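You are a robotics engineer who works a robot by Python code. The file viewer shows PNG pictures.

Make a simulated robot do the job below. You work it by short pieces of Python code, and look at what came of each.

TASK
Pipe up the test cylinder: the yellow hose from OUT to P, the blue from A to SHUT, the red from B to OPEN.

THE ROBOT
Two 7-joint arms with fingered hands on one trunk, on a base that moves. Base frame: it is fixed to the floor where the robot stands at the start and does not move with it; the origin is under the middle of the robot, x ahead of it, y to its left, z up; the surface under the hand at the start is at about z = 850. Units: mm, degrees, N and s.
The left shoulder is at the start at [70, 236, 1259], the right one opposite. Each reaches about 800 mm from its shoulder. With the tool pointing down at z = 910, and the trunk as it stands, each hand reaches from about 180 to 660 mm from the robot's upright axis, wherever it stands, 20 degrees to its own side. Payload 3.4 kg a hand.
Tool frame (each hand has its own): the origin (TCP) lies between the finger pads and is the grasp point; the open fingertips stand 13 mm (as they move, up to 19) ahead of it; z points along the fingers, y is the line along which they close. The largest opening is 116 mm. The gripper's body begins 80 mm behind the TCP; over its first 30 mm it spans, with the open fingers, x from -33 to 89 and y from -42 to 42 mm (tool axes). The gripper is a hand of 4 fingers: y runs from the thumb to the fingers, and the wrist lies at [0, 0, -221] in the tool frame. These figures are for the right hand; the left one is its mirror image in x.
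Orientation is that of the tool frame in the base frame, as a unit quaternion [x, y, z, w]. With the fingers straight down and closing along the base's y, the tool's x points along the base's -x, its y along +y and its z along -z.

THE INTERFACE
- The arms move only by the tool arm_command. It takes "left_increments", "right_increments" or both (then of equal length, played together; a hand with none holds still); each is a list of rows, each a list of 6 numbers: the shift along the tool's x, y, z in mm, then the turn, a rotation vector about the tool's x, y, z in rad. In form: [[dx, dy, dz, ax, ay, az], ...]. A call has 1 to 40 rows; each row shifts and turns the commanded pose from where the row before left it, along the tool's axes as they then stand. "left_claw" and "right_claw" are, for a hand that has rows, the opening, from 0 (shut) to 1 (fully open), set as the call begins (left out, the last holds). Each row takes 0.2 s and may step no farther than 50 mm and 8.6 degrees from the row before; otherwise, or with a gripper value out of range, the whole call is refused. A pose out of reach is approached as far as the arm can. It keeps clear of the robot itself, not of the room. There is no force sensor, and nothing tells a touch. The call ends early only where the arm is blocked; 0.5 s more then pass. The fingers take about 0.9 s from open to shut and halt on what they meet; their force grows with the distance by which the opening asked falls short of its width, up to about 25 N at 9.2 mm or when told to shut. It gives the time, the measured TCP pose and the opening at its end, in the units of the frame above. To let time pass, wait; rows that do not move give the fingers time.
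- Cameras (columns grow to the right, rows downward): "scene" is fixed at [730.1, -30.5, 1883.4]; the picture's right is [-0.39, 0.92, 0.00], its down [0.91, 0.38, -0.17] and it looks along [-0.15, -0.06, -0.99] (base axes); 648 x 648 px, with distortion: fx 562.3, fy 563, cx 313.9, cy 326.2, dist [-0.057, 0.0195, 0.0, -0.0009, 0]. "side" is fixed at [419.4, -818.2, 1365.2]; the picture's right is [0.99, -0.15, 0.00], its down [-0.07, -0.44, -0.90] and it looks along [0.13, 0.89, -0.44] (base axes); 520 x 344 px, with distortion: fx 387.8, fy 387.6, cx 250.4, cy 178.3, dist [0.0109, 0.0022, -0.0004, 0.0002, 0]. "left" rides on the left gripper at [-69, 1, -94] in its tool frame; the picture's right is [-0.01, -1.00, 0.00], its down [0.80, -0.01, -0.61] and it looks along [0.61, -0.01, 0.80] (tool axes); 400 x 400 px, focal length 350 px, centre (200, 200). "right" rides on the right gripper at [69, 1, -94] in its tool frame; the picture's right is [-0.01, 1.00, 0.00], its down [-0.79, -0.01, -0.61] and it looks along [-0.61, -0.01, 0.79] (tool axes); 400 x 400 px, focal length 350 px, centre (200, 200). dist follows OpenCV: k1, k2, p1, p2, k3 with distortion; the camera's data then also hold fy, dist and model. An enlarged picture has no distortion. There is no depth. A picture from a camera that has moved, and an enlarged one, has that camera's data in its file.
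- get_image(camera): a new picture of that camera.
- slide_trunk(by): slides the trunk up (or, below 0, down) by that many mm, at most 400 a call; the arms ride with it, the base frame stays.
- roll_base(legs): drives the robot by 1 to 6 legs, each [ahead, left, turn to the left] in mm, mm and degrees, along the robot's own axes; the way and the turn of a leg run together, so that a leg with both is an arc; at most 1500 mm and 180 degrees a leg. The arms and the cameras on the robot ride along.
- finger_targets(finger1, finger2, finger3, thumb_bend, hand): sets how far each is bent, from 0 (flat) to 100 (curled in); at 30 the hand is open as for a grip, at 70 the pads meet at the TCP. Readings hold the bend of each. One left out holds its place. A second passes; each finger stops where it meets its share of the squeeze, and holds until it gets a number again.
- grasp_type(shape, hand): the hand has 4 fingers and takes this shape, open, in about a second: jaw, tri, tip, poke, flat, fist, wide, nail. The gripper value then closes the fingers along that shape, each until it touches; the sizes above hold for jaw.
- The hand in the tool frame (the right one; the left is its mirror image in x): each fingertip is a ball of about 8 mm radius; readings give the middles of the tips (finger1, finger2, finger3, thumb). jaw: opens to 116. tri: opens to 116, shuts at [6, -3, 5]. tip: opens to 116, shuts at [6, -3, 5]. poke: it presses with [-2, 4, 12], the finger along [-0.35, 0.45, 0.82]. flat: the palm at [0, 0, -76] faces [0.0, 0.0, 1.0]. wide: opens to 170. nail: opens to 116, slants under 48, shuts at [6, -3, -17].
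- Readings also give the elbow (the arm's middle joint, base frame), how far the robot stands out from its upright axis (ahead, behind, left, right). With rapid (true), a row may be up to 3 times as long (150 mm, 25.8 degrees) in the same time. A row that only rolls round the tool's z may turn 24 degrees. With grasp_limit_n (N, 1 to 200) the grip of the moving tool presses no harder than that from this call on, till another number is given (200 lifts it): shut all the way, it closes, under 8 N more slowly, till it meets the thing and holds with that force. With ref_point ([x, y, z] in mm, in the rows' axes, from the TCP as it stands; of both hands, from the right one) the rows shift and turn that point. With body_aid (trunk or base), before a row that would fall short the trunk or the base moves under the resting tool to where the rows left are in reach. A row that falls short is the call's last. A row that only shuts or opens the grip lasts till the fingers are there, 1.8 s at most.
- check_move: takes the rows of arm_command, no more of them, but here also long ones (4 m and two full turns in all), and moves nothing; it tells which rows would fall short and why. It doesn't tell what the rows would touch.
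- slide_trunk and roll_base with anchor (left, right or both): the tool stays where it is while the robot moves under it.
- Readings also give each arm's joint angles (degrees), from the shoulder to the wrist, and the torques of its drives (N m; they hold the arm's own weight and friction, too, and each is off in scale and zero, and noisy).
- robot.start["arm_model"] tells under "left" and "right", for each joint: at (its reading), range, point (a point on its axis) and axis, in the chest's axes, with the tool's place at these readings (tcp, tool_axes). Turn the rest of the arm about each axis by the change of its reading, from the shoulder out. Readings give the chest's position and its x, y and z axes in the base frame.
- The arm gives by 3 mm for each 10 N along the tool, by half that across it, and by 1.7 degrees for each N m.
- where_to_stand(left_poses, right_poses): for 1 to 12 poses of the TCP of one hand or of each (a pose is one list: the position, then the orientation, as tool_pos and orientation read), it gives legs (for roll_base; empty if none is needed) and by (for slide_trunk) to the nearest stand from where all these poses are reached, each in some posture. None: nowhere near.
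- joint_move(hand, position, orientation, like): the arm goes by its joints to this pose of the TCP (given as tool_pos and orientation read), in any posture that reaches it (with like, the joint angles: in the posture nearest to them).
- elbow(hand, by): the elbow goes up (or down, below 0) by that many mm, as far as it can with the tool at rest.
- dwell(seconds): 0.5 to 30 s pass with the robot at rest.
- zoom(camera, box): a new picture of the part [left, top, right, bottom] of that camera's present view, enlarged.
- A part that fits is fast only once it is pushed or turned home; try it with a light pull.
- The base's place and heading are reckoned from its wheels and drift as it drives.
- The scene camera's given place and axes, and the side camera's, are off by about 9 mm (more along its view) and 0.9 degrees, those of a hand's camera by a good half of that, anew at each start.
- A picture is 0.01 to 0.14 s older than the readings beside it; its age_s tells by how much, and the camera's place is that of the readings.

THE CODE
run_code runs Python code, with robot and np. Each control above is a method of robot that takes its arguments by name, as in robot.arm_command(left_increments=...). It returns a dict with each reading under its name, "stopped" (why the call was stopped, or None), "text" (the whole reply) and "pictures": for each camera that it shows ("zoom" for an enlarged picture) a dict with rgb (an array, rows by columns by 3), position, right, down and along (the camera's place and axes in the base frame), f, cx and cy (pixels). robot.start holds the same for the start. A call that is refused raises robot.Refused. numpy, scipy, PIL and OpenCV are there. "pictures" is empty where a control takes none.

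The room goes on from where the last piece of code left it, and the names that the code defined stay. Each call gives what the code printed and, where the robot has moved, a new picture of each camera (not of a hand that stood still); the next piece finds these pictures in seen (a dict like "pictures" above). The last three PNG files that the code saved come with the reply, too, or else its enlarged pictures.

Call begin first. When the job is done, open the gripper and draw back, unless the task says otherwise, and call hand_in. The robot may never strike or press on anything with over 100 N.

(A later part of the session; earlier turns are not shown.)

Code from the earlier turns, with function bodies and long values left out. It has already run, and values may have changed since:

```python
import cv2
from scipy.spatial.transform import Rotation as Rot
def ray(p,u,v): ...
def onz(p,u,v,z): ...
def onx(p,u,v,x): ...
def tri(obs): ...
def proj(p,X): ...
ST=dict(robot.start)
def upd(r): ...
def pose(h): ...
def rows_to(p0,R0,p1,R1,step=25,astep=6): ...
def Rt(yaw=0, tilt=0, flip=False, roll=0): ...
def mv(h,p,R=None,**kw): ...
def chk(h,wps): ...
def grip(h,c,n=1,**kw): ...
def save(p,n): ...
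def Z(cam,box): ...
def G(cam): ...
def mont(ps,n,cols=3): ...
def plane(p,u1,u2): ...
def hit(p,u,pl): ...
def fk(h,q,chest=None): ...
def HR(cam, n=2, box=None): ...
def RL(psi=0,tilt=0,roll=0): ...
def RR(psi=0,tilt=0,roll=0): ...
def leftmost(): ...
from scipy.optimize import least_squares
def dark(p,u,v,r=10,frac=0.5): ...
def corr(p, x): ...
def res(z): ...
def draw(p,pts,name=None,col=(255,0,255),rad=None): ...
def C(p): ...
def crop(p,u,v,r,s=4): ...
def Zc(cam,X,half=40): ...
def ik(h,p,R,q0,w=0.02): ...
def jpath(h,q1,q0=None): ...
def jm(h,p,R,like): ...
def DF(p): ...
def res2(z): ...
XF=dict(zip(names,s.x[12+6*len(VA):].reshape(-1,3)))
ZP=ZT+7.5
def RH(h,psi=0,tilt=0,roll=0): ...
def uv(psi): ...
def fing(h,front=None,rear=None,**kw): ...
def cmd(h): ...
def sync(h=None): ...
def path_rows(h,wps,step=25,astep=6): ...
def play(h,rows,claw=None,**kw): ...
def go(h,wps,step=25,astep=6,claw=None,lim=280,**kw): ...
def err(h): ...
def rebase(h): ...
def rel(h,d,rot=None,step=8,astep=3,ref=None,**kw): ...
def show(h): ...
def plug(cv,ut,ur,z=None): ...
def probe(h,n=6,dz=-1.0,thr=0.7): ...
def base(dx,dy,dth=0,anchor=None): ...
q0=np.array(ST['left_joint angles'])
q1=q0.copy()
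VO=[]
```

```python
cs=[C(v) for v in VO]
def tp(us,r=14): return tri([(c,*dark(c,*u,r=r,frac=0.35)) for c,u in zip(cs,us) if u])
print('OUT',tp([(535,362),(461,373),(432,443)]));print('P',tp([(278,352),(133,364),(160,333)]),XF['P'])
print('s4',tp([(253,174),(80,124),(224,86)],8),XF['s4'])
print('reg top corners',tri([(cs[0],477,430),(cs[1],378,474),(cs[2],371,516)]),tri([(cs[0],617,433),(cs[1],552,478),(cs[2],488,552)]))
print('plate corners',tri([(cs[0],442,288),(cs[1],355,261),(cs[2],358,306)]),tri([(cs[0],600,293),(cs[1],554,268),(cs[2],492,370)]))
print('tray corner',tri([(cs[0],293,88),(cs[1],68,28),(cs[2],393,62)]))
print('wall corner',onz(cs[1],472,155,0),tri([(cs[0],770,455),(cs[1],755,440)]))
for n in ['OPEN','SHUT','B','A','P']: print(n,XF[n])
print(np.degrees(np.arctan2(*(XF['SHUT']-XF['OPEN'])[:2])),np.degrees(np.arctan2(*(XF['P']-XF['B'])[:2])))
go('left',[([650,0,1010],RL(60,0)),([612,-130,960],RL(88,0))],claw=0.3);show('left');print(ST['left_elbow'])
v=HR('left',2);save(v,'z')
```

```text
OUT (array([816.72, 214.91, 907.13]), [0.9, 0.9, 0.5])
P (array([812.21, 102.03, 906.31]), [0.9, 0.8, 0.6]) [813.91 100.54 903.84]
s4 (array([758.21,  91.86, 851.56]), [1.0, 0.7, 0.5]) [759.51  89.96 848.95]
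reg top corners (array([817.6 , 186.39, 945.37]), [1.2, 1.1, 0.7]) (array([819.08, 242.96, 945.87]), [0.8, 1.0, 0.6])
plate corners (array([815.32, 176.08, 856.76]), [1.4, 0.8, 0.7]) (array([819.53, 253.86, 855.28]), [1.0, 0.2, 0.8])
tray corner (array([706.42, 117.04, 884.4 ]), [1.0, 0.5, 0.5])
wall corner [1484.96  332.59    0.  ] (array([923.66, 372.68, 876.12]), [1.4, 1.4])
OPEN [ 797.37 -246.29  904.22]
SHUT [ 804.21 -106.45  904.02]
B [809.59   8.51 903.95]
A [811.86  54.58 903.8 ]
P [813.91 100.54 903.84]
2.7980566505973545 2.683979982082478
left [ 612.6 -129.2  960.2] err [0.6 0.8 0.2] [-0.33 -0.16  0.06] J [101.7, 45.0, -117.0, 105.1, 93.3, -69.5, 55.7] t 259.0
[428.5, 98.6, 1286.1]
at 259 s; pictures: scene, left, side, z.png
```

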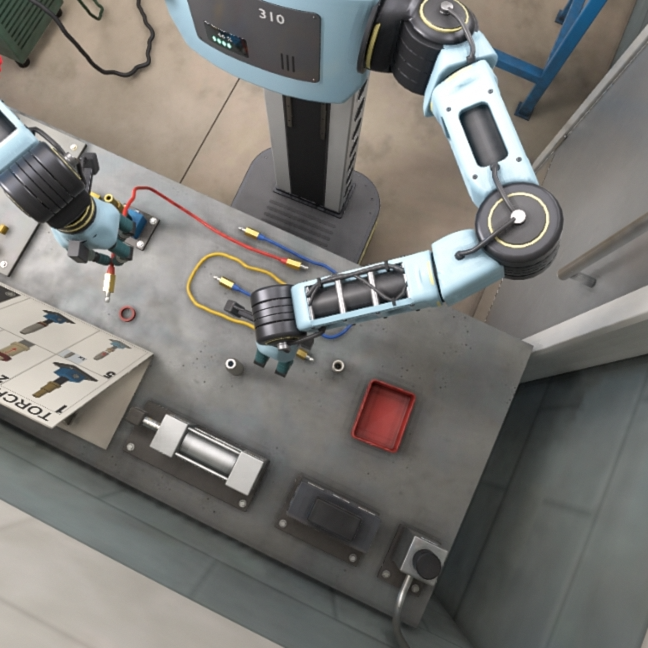

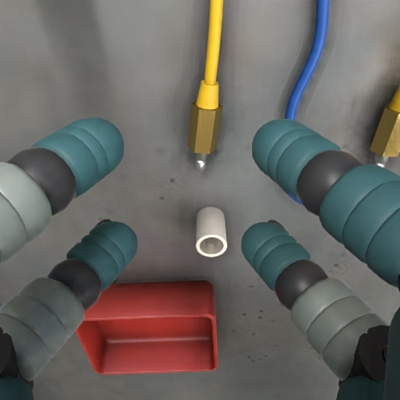

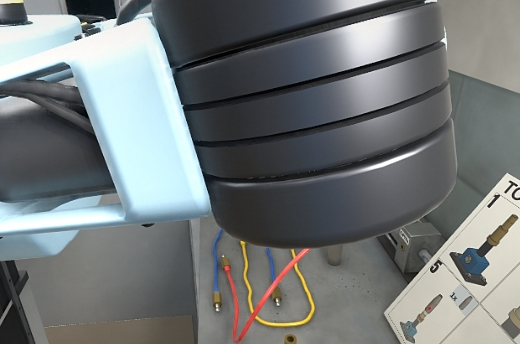

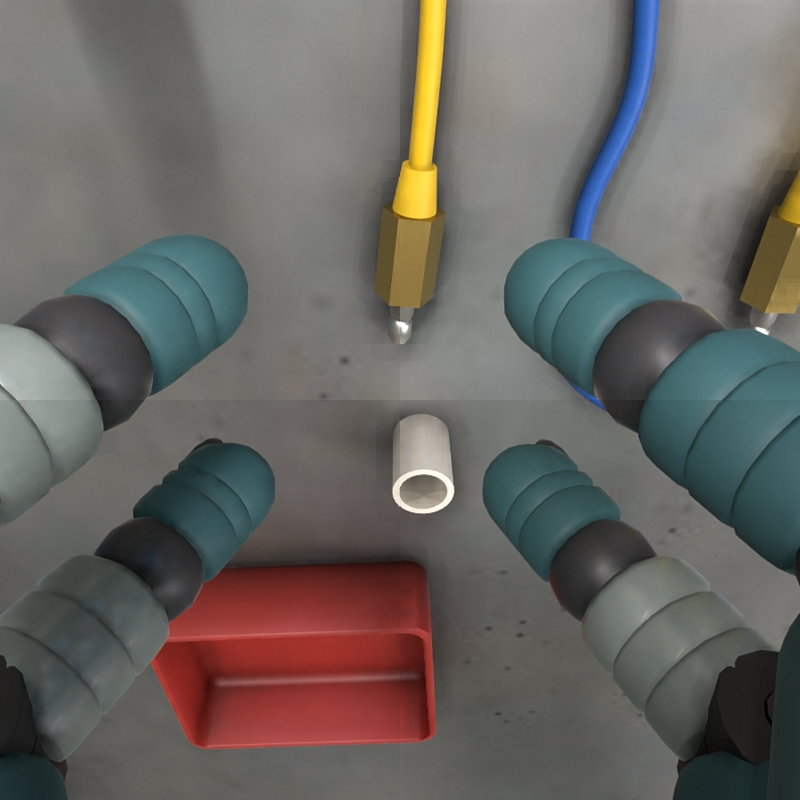

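```python
PSI=-2.75
cv=C(v);tip,psi=plug(cv,(400,345),(419,167));print([onz(cv,*u,854) for u in [(424,140),(430,60),(433,5)]])
tcp=tip-uv(psi)*(55.5+6.5+19);print(tcp)
grip('left',0.13,2)
mv('left',[tcp[0],tcp[1],950],RL(psi-2,0),step=12)
mv('left',[tcp[0],tcp[1],880],None,step=12);show('left')
v=HR('left',2);save(v,'z')
```

```text
tip [609.66 -76.47 856.5 ] len 55.5 psi 83.3
[array([ 601.79, -137.72,  854.  ]), array([ 600.22, -156.7 ,  854.  ]), array([ 599.52, -168.41,  854.  ])]
[ 600.25 -156.92  856.5 ]
left [ 600.9 -159.1  880.8] err [ 0.65 -2.18  0.8 ] [0.01 0.16 0.07] J [92.4, 37.4, -120.2, 100.8, 86.2, -61.3, 55.4] t 263.2
at 263 s; pictures: scene, left, side, z.png
```

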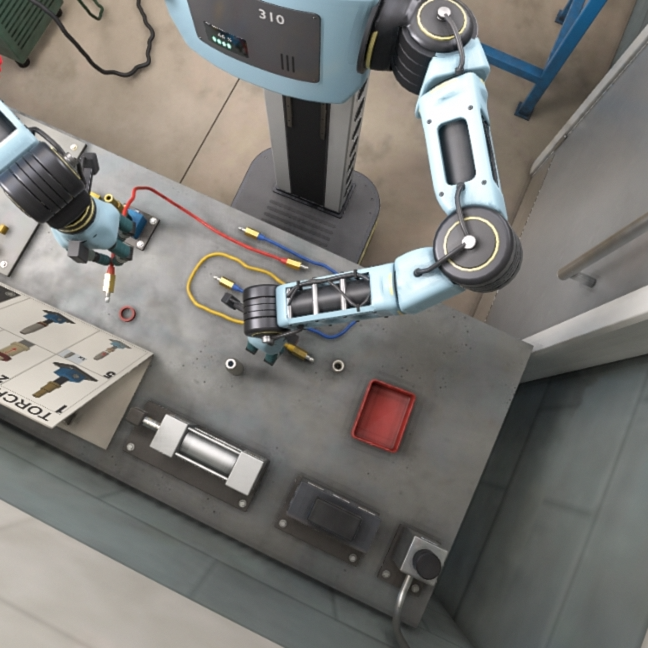

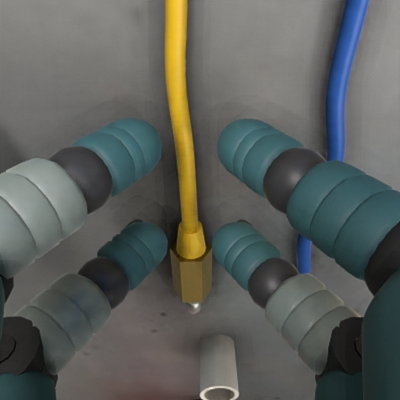

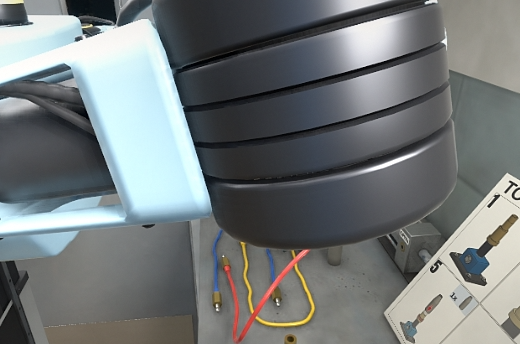

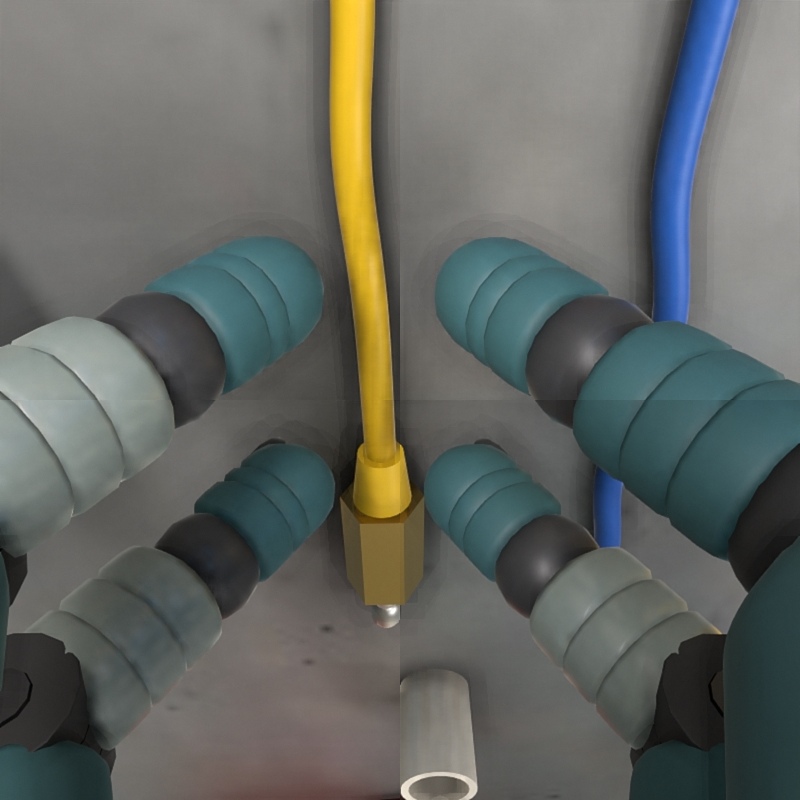

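```python
def intool(h,X): p,R=pose(h);return R.T@(np.array(X)-p)
cv=C(v);rl=onz(cv,381,456,ZP);print('relief end',intool('left',rl),'hose',[intool('left',onz(cv,*u,854)) for u in [(376,380),(362,260),(352,180)]])
p,R=pose('left');print('finger mid',intool('left',onz(cv,380,492,p[2]-5)),intool('left',onz(cv,380,292,p[2]-5)))
pc,Rc=cmd('left');front=pc+Rc@np.array([19,0,0])
rel('left',uv(83)*0.5,rot=[0,0,4],ref=front)
p=cmd('left')[0];mv('left',[p[0],p[1],866],None,step=7);show('left')
probe('left')
v0=HR('left',1,(100,110,300,310))
r=grip('left',0,1,grasp_limit_n=6);print(r['left_fingertips'],r['left_joint torques'],err('left'))
v1=HR('left',1,(100,110,300,310))
rel('left',[0,0,32],step=8);show('left');print(ST['left_fingertips'])
r=grip('left',0,1,grasp_limit_n=16);print(r['left_fingertips'])
v2=HR('left',1,(100,130,300,330))
mont([v0,v1,v2],'z')
```

```text
relief end [28.59 -2.26 24.3 ] hose [array([11.91, -1.38, 26.8 ]), array([-12.41,   0.68,  26.8 ]), array([-25.75,   1.91,  26.8 ])]
finger mid [19.25 -2.48  5.  ] [-18.45  -2.72   5.01]
left [ 601.5 -158.8  865.5] err [-0.13 -2.22 -0.5 ] [-0.16  0.17 -0.27] J [91.7, 35.9, -121.8, 98.8, 86.5, -59.2, 58.6] t 264.9
865.0 [ 601.9 -159.3  864.9] [ 0.27 -2.72 -0.1 ] 11.89
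864.0 [ 601.4 -158.7  864.5] [-0.23 -2.12  0.5 ] 11.98
863.0 [ 601.5 -158.7  864.3] [-0.13 -2.12  1.3 ] 11.88
862.0 [ 601.5 -158.9  864.2] [-0.13 -2.32  2.2 ] 10.72
[[-18.5, 9.2, 5.7], [19.1, 9.9, 5.7], [19.2, -10.1, 6.2], [-18.5, -9.5, 5.6]] [10.23, 1.05, 3.76, 0.67, -0.15, 0.09, 0.08] (array([-0.83, -2.22,  2.  ]), array([-0.24,  0.09, -0.27]))
left [ 602.2 -158.6  892.9] err [ 0.57 -2.02 -1.1 ] [-0.24  0.09 -0.27] J [94.4, 37.9, -120.1, 101.6, 88.0, -62.3, 58.3] t 268.9
[[-18.5, 9.2, 5.7], [19.1, 9.9, 5.7], [18.6, -8.1, 5.8], [-17.4, -7.1, 6.3]]
[[-19.0, 8.4, 6.0], [19.1, 9.9, 5.7], [18.6, -8.1, 5.8], [-17.4, -7.1, 6.3]]
at 270 s; pictures: scene, left, side, z.png
```

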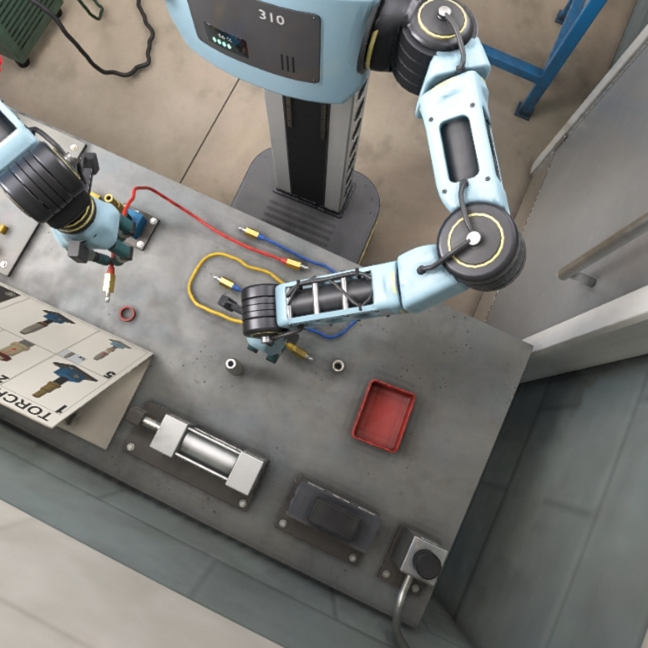

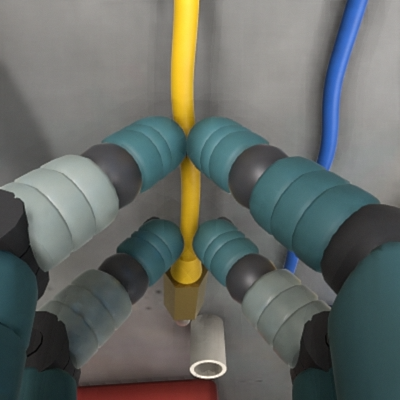

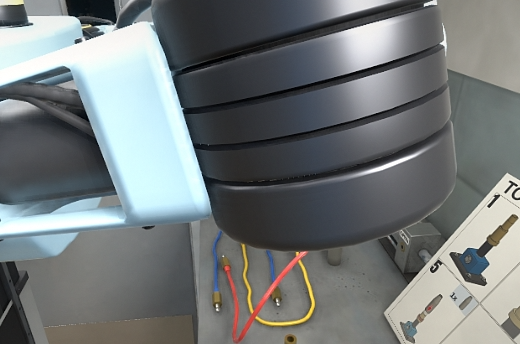

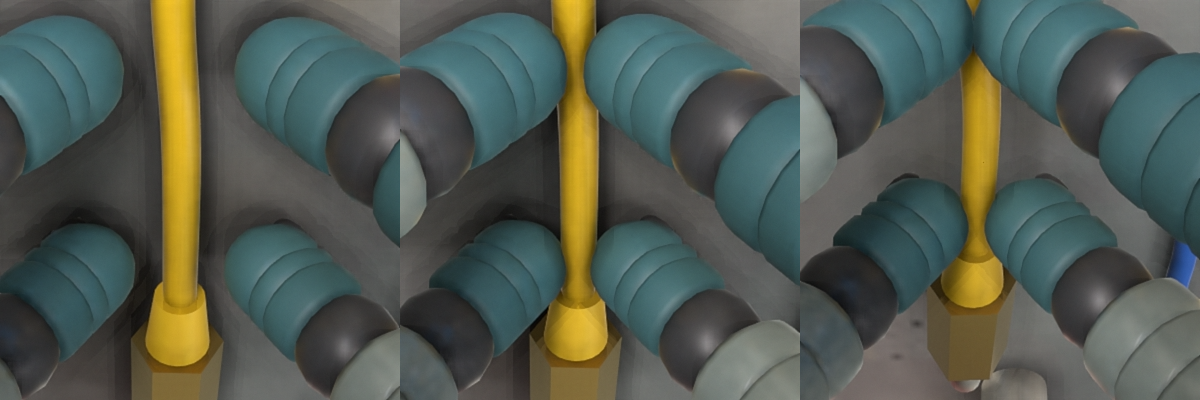

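```python
def elim():
    e=ST['left_elbow']
    return 168 if (215<e[0]<405 and e[2]<1350) else 225
def go(h,wps,step=25,astep=6,claw=None,**kw):
    rows=path_rows(h,wps,step,astep);r=None
    while rows:
        n=40
        if h=='left': n=int(np.clip((185-ST['left_elbow'][1])/(0.9*max(step,12)),2,40))
        r=play(h,rows[:n],claw,**kw);rows=rows[n:]
        if h=='left' and ST['left_elbow'][1]>elim():
            e0=ST['left_elbow'];upd(robot.elbow(hand='left',by=70));print('elbow raised',e0,ST['left_elbow'])
            if ST['left_elbow'][1]>elim()+8: raise RuntimeError('elbow near the wall')
    return r
go('left',[([595,-190,980],RL(80)),([585,-215,1100],RL(60)),([575,-215,1220],RL(40))],step=14,astep=4);show('left');print(ST['left_elbow'])
v=HR('left',1,(100,130,300,330));save(v,'z')
```

```text
left [ 574.9 -214.4 1220.1] err [-0.1  0.6  0.1] [-0.29  0.14  0.13] J [121.2, 33.7, -93.5, 98.8, 118.0, -99.2, 16.9] t 276.3
[429.5, 48.3, 1377.5]
at 276 s; pictures: scene, left, side, z.png
```

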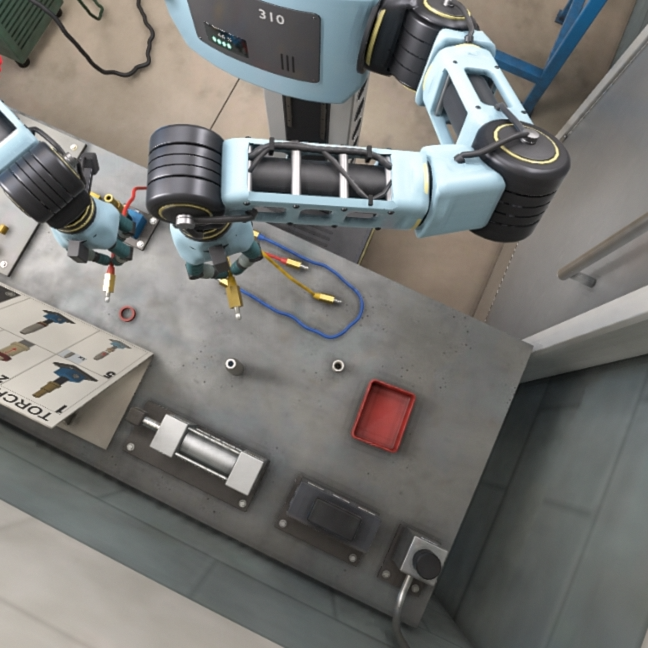

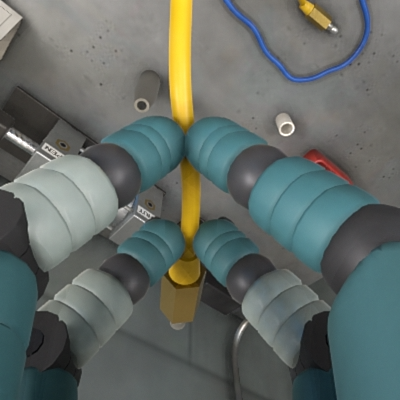

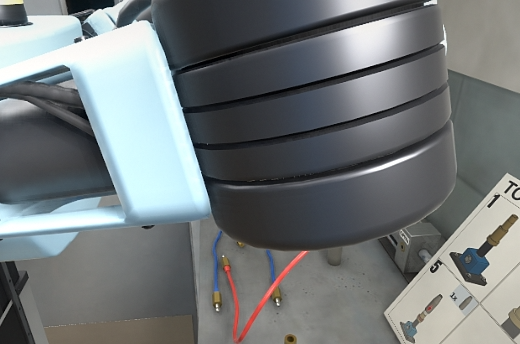

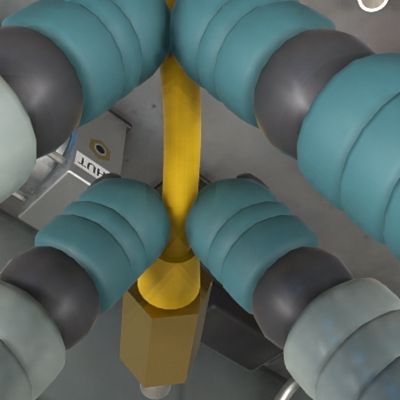

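```python
go('left',[([570,-60,1265],RL(25)),([580,80,1240],RL(15))],step=12,astep=4);show('left');print(ST['left_elbow'])
a=Zc('scene',[520,-50,850],110);save(a,'z');b=Zc('side',[520,-50,950],130);save(b,'z2')
```

```text
elbow raised [320.2, 169.7, 1321.6] [285.3, 152.7, 1389.8]
left [ 579.1   77.9 1239.3] err [-0.9 -2.1 -0.7] [-0.23 -0.03  0.17] J [162.9, 60.4, -146.2, 93.2, 119.6, -100.9, -55.3] t 286.4
[285.3, 152.7, 1389.8]
at 287 s; pictures: scene, left, side, z.png, z2.png
```

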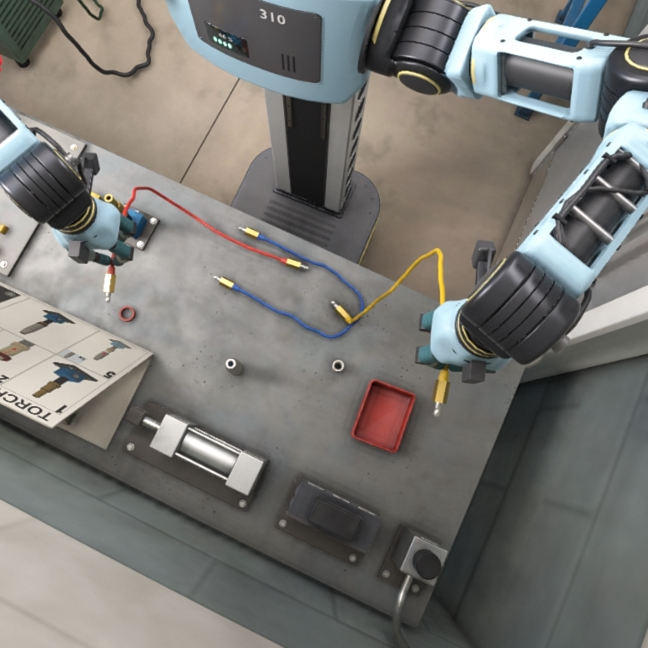

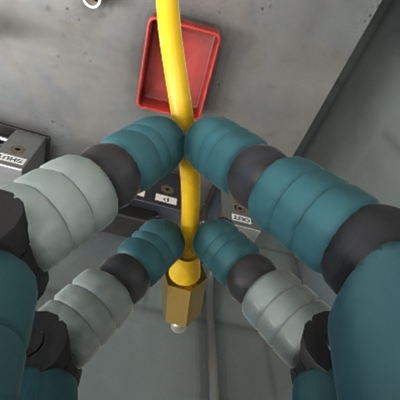

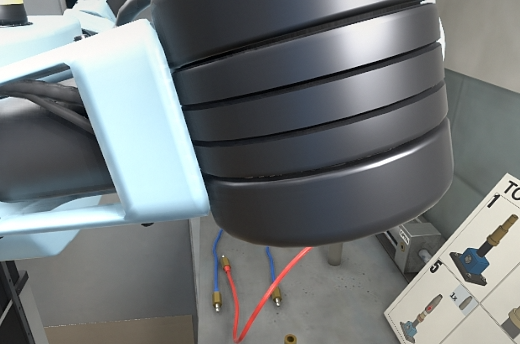

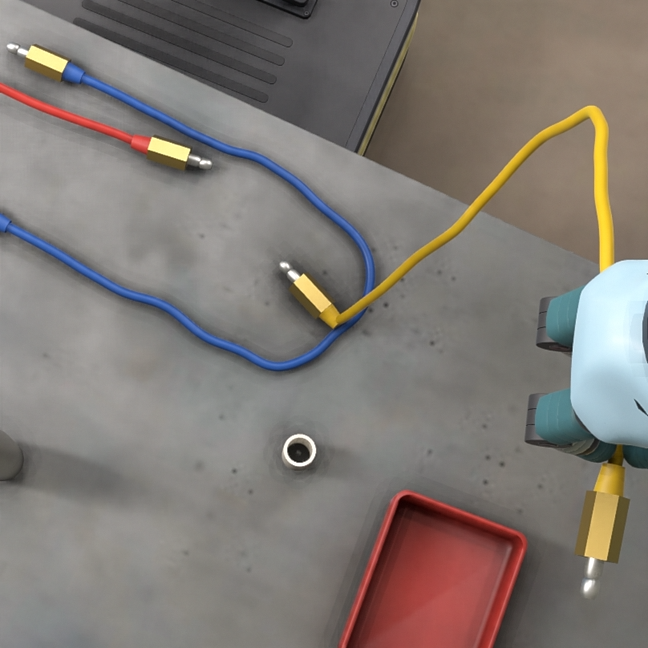

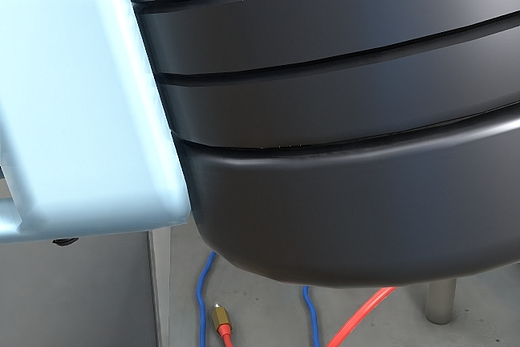

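```python
go('left',[([620,190,1150],RL(8)),([660,215,1050],RL(0,4))],step=12,astep=4);show('left');print(ST['left_elbow'])
a=Zc('scene',[560,50,850],130);save(a,'z')
```

```text
elbow raised [302.5, 170.7, 1345.2] [299.7, 166.1, 1351.2]
elbow raised [309.5, 168.1, 1330.7] [307.7, 163.1, 1344.1]
elbow raised [323.5, 169.5, 1323.4] [325.3, 168.4, 1332.4]
left [ 660.   212.7 1049.1] err [ 0.  -2.3 -0.9] [-0.01 -0.01  0.34] J [122.5, 65.8, -135.6, 68.1, 108.0, -76.7, -93.9] t 300.7
[345.1, 163.9, 1311.3]
at 301 s; pictures: scene, left, side, z.png
```

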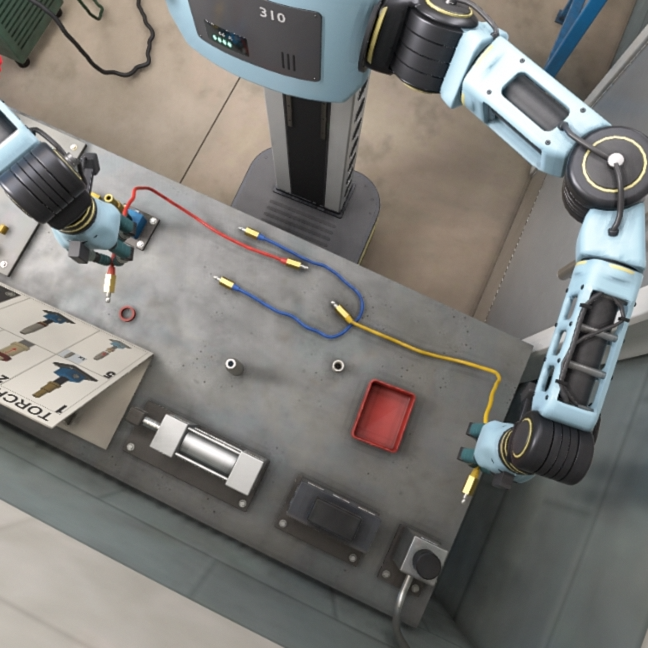

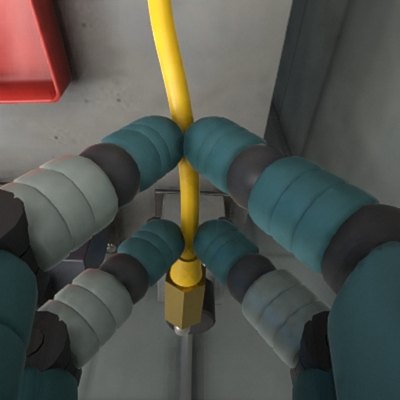

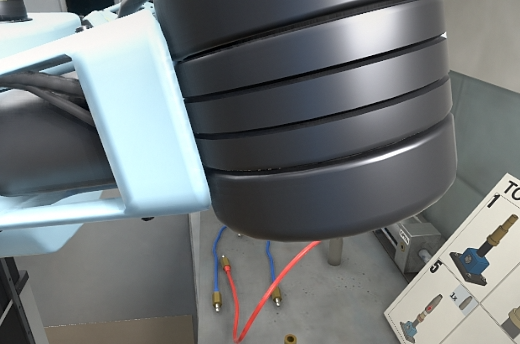

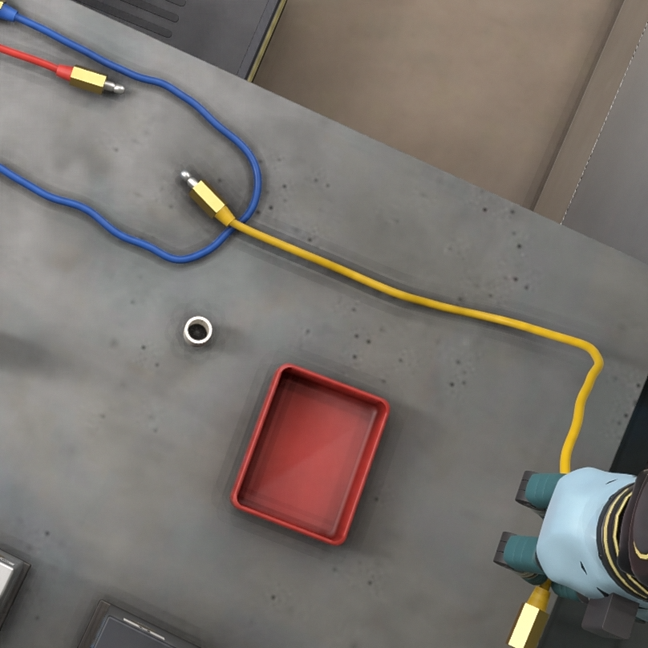

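```python
go('right',[([615,-385,1000],RR(45)),([615,-325,910],RR(78))],step=12,astep=4);show('right');print(ST['right_elbow'])
a=Zc('scene',[560,-350,850],90);save(a,'z')
```

```text
right [ 615.  -325.4  908.6] err [-0.  -0.4 -1.4] [-0.34 -0.13 -0.02] J [87.8, 12.8, -110.1, 83.4, -90.2, 69.4, 83.0] t 305.1
[492.3, -588.5, 1238.7]
at 305 s; pictures: scene, right, side, z.png
```

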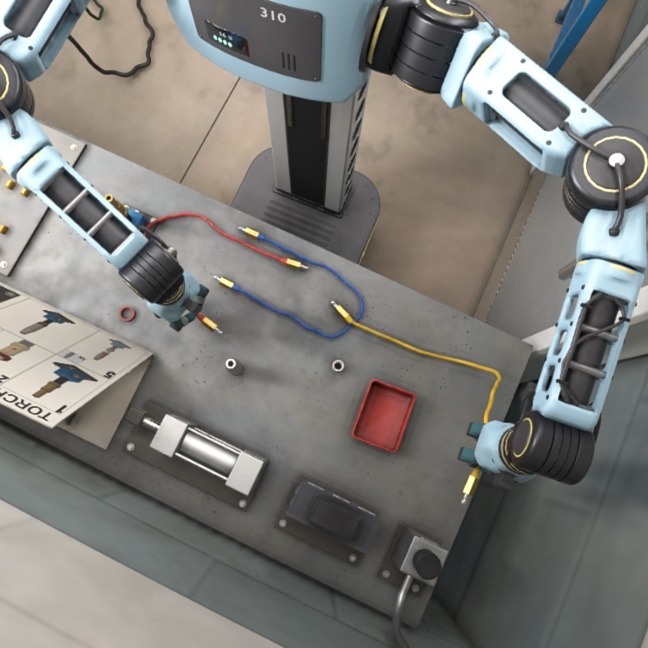

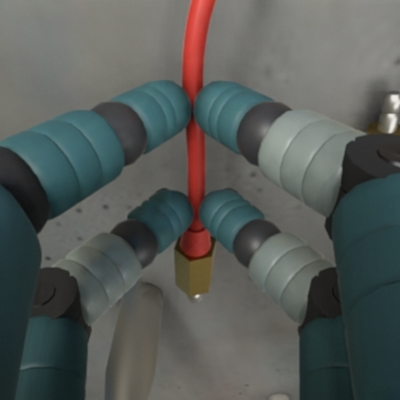

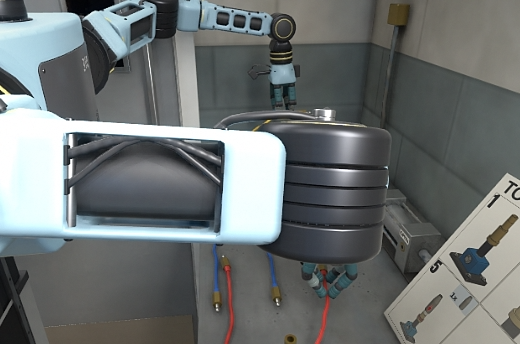

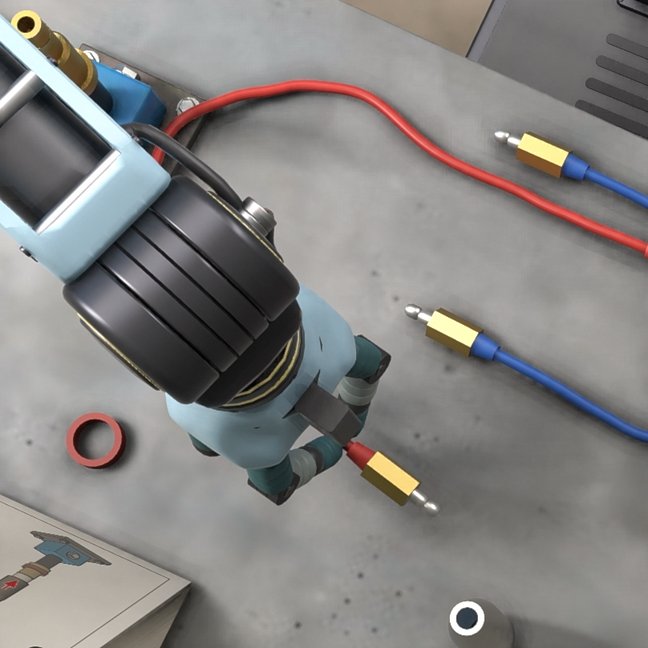

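```python
mv('right',[615,-310,867],RR(82),step=8)
grip('right',0.16,2,grasp_limit_n=200)
go('right',[([615,-310,960],None),([600,-310,1080],RR(40,0))],step=20);show('right');print(ST['right_elbow'])
print(ST['trunk travel left (down, up)'])
```

```text
right [ 600.8 -311.  1075.9] err [ 0.8 -1.  -4.1] [-0.1 -0.4  0.5] J [105.0, 14.8, -100.0, 90.7, -76.1, 83.9, 123.4] t 311.4
[483.6, -591.6, 1324.0]
[-765.0, 175.0]
at 311 s; pictures: scene, right, side
```

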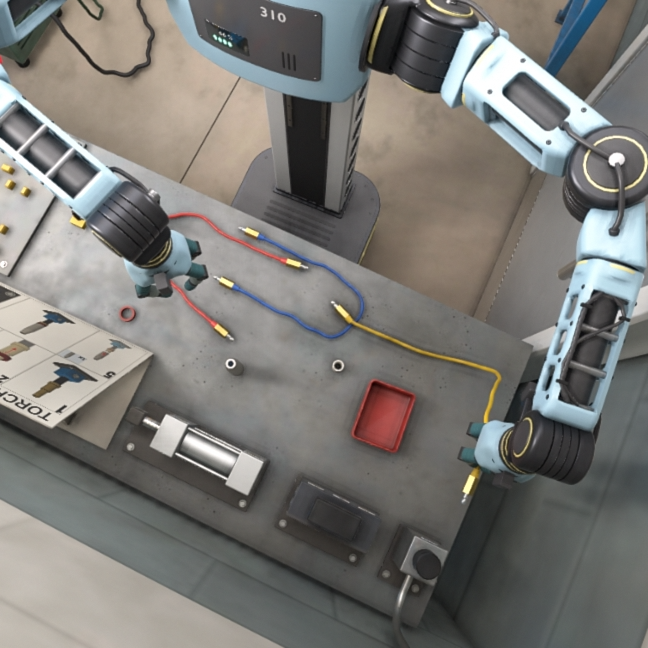

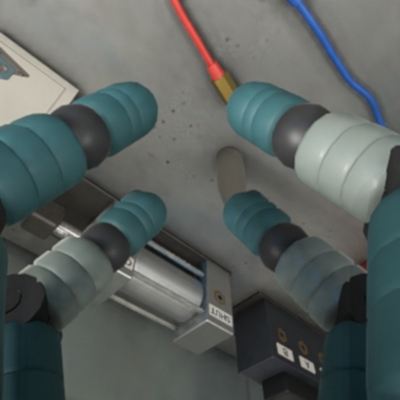

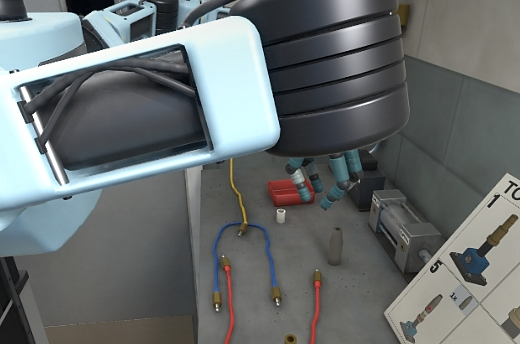

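```python
base(55,0)
grip('right',0.8,1)
go('right',[([670,-200,1080],RR(60,20)),([700,-70,1020],RR(70,40))]);show('right');print(ST['right_elbow'])
mv('left',[700,218,990],RL(PSI,5),step=12);show('left');print(ST['left_elbow'])
p,R=pose('left')
zl=Zc('left',p+R@np.array([55,0,10]),45);zr=Zc('right',p+R@np.array([45,0,10]),40)
def up(p,s=2): return cv2.resize(p['rgb'],None,fx=s,fy=s,interpolation=cv2.INTER_CUBIC)
mont([up(zl),up(zr)],'z')
```

```text
[208.4, -313.5, -0.1] [208.1, -312.9, 1259.8] [713.3, 214.6, 1048.4] [655.5, -309.4, 1076.6]
right [ 698.3  -70.  1019.2] err [-1.7  0.  -0.8] [-0.47  0.33 -0.2 ] J [85.6, -7.1, -97.4, 67.5, -96.2, 42.5, 97.4] t 317.8
[540.3, -488.2, 1236.3]
elbow raised [383.0, 170.4, 1285.6] [390.3, 165.9, 1301.5]
elbow raised [387.5, 169.0, 1299.7] [393.4, 167.1, 1303.9]
left [700.5 217.1 989.4] err [ 0.5 -0.9 -0.6] [-0.35  0.08  0.21] J [120.7, 67.1, -143.8, 71.3, 110.8, -65.8, -97.6] t 322.0
[393.4, 167.1, 1303.9]
at 322 s; pictures: scene, right, left, side, z.png
```

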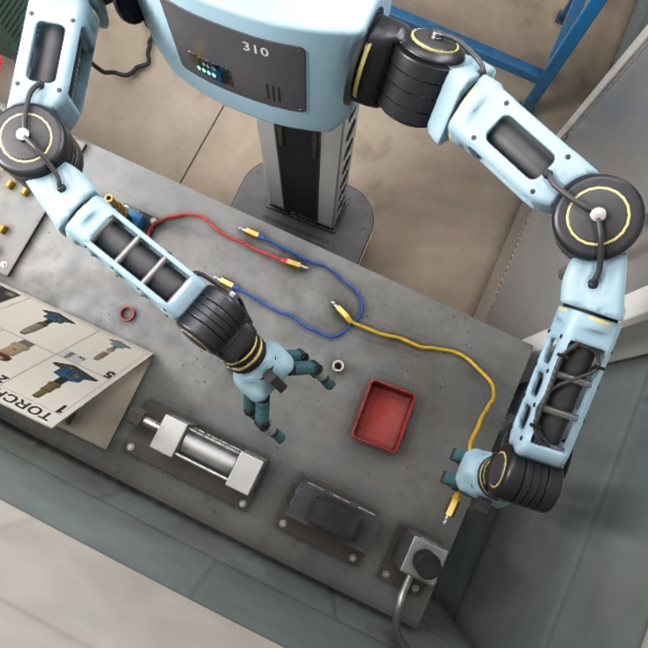

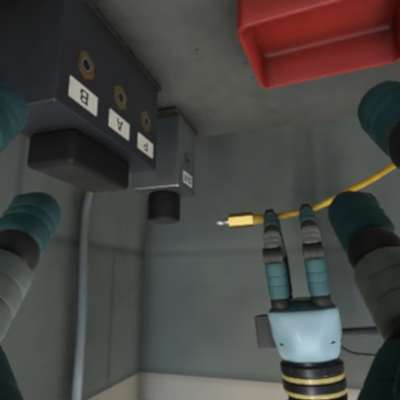

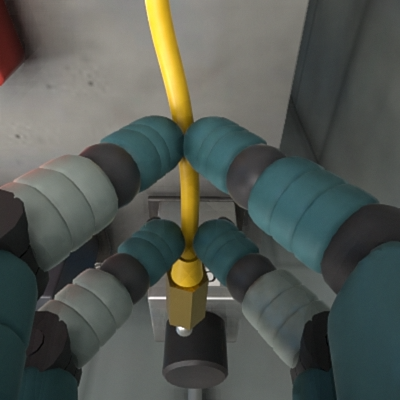

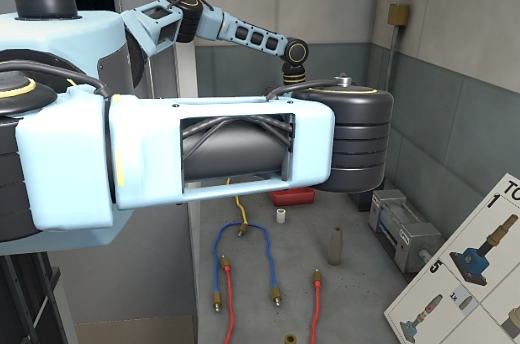

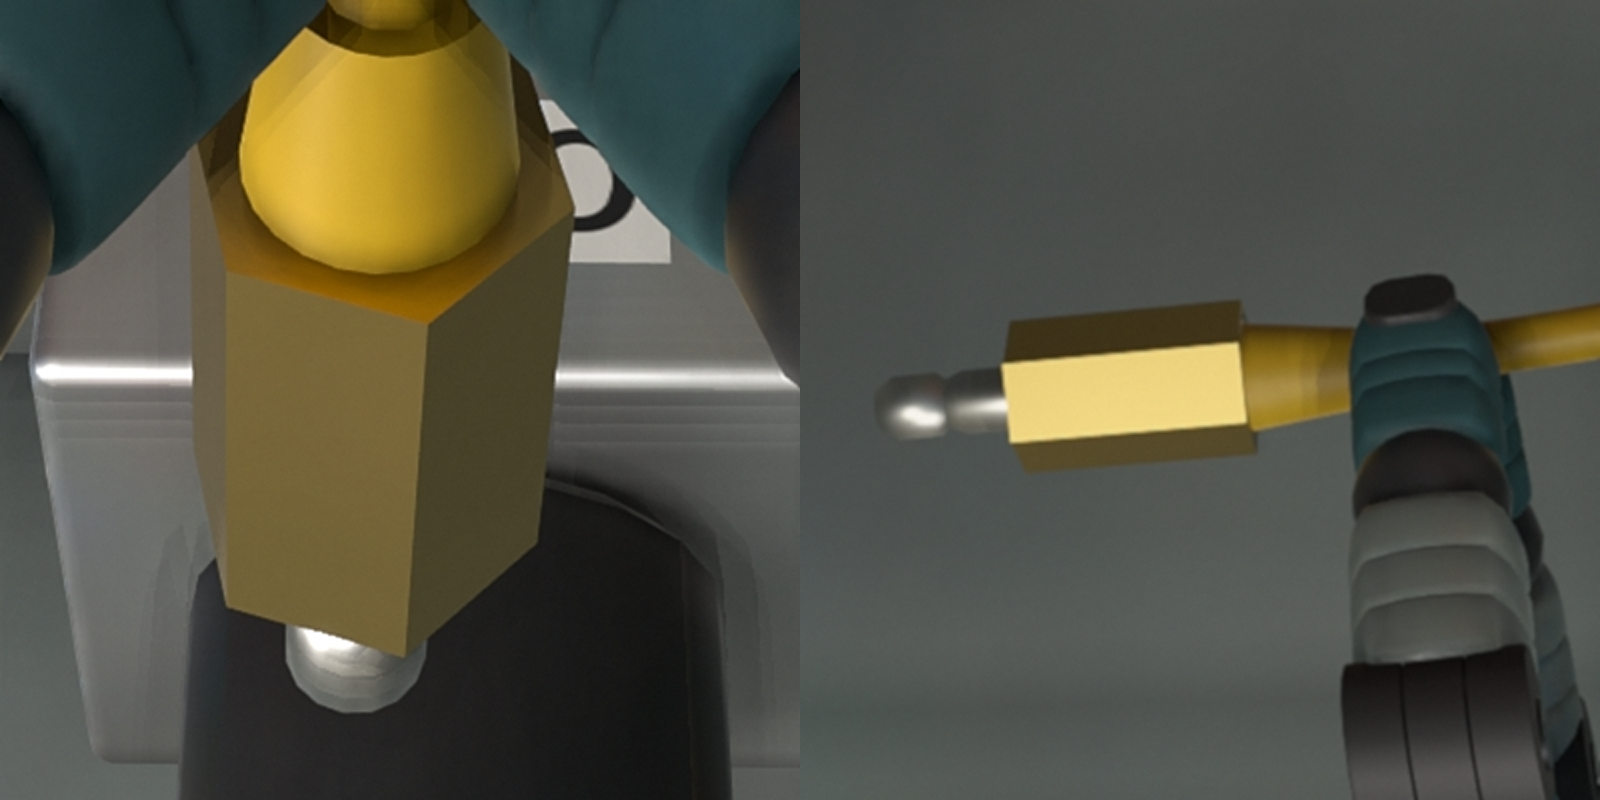

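```python
def plugR(yaw,pitch,roll): return Rot.from_euler('ZYX',[yaw,-pitch,roll],degrees=True).as_matrix()
HR_,HL_,NL_=8.66,28.0,15.6
def verts(x,Rr=None,L=None):
    # x: centre of the hex's front face, yaw, pitch(up), roll
    Rr=Rr or HR_;L=L or HL_;R=plugR(*x[3:6]);a=np.radians(np.arange(6)*60)
    f=np.stack([np.zeros(6),Rr*np.cos(a),Rr*np.sin(a)],1)
    return x[:3]+f@R.T,x[:3]+(f-[L,0,0])@R.T,R[:,0]
def fitplug(obs,x0,free=False,tips=()):
    # obs: (camera, 'f' or 'r', (u,v)); vertices are matched by nearness
    def f(x):
        Fv,Rv,ax=verts(x,*( (x[6],x[7]) if free else (None,None)));r=[]
        for p,k,u in obs:
            P=np.array([proj(p,X) for X in (Fv if k=='f' else Rv)])-np.array(u)
            r.append(P[np.argmin((P**2).sum(1))])
        for p,u in tips: r.append(proj(p,x[:3]+ax*(x[8] if free else NL_))-np.array(u))
        return np.concatenate(r)
    best=None
    for ro in range(-25,35,10):
        for dz in (-5,0,5):
            x=np.array(list(x0)+([HR_,HL_,NL_] if free else []),float);x[5]=ro;x[2]+=dz
            s=least_squares(f,x)
            if best is None or s.cost<best.cost: best=s
    print('rms px',round(float(np.sqrt(np.mean(best.fun**2))),2),best.x);return best.x
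oL=[(zl,'r',(114,136)),(zl,'r',(214,162)),(zl,'r',(287,105)),(zl,'f',(114,303.5)),(zl,'f',(203,329)),(zl,'f',(269,271))]
oR=[(zr,'f',(104.5,161)),(zr,'r',(220.5,150.5)),(zr,'f',(101,182)),(zr,'r',(220,171.5)),(zr,'f',(104.5,221.5)),(zr,'r',(223.5,212)),(zr,'f',(113,236)),(zr,'r',(228.5,226.5))]
x0=list(p+R@np.array([67,0,6]))+[PSI,3,0]
xa=fitplug(oL,x0);xb=fitplug(oR,xa[:6],tips=[(zr,(38,204))]);xc=fitplug(oL+oR,xa[:6],True,[(zr,(38,204))])
print(intool('left',xa[:3]),intool('left',xc[:3]))
```

```text
rms px 0.87 [767.54 212.21 982.38  -5.02  -0.    15.72]
rms px 1.42 [769.65 222.54 980.33 -21.82   4.78  25.86]
rms px 1.69 [766.72 212.25 982.62  -5.15   1.91 -43.95   8.77  26.28  15.83]
[66.33  1.88 12.79] [65.54  1.87 12.48]
at 322 s; pictures: none, as the robot has not moved
```

```python
def f(x):
    r=[]
    for obs,off in ((oL,np.zeros(3)),(oR,x[9:12])):
        Fv,Rv,ax=verts(x,x[6],x[7])
        for p_,k,u in obs:
            P=np.array([proj(p_,X+off) for X in (Fv if k=='f' else Rv)])-np.array(u);r.append(P[np.argmin((P**2).sum(1))])
    r.append(proj(zr,x[:3]+off+ax*x[8])-np.array((38,204)));r.append(x[9:12]/1.5)
    return np.concatenate(r)
s=least_squares(f,np.concatenate([xc,np.zeros(3)]));print(s.x,np.sqrt(np.mean(s.fun**2)))
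HR_,HL_,NL_=s.x[6:9];xs=s.x[:6]
def hold(h,x):
    # plug front-face centre and axis in the commanded tool frame
    p,R=cmd(h);ax=plugR(*x[3:6])[:,0];return R.T@(x[:3]-p),R.T@ax
def aim(h,H,X,gap,yaw=None,pitch=0):
    # tool pose that puts the hex's front face 'gap' before point X, along the port axis
    yaw=PSI if yaw is None else yaw
    p,R=cmd(h);a=R@H[1];b=plugR(yaw,pitch,0)[:,0]
    y0=np.degrees(np.arctan2(a[1],a[0]));p0=np.degrees(np.arcsin(a[2]))
    R1=plugR(yaw,pitch,0)@plugR(y0,p0,0).T@R
    return np.array(X)-uv(PSI)*gap-R1@H[0],R1
H=hold('left',xs);print(H)
OUT=np.array([816.9,214.9,905.5])
pt,Rt_=aim('left',H,OUT,NL_+25);print(pt,Rt_[:,0],Rt_[:,2])
elim=lambda:168 if (215<ST['left_elbow'][0]<370 and ST['left_elbow'][2]<1350) else 215
mv('left',pt,Rt_,step=10);show('left');print(ST['left_elbow'])
zl=Zc('left',OUT-uv(PSI)*35,60);zr=Zc('right',OUT-uv(PSI)*35,40)
mont([up(zl),up(zr)],'z')
```

```text
[765.55 212.32 983.56  -5.09   2.04 -44.58   8.62  26.13  16.24   0.84   0.12  -1.43] 0.49251165600433133
(array([64.94,  2.53, 12.14]), array([1.  , 0.04, 0.05]))
[710.25 219.86 914.27] [ 1.   -0.01  0.05] [ 0.05  0.   -1.  ]
left [711.7 220.6 915.3] err [1.45 0.74 1.03] [ 0.04 -0.13 -0.04] J [103.4, 59.9, -139.0, 60.6, 117.0, -58.8, -99.5] t 326.0
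[427.7, 147.3, 1267.9]
at 326 s; pictures: scene, left, side, z.png
```

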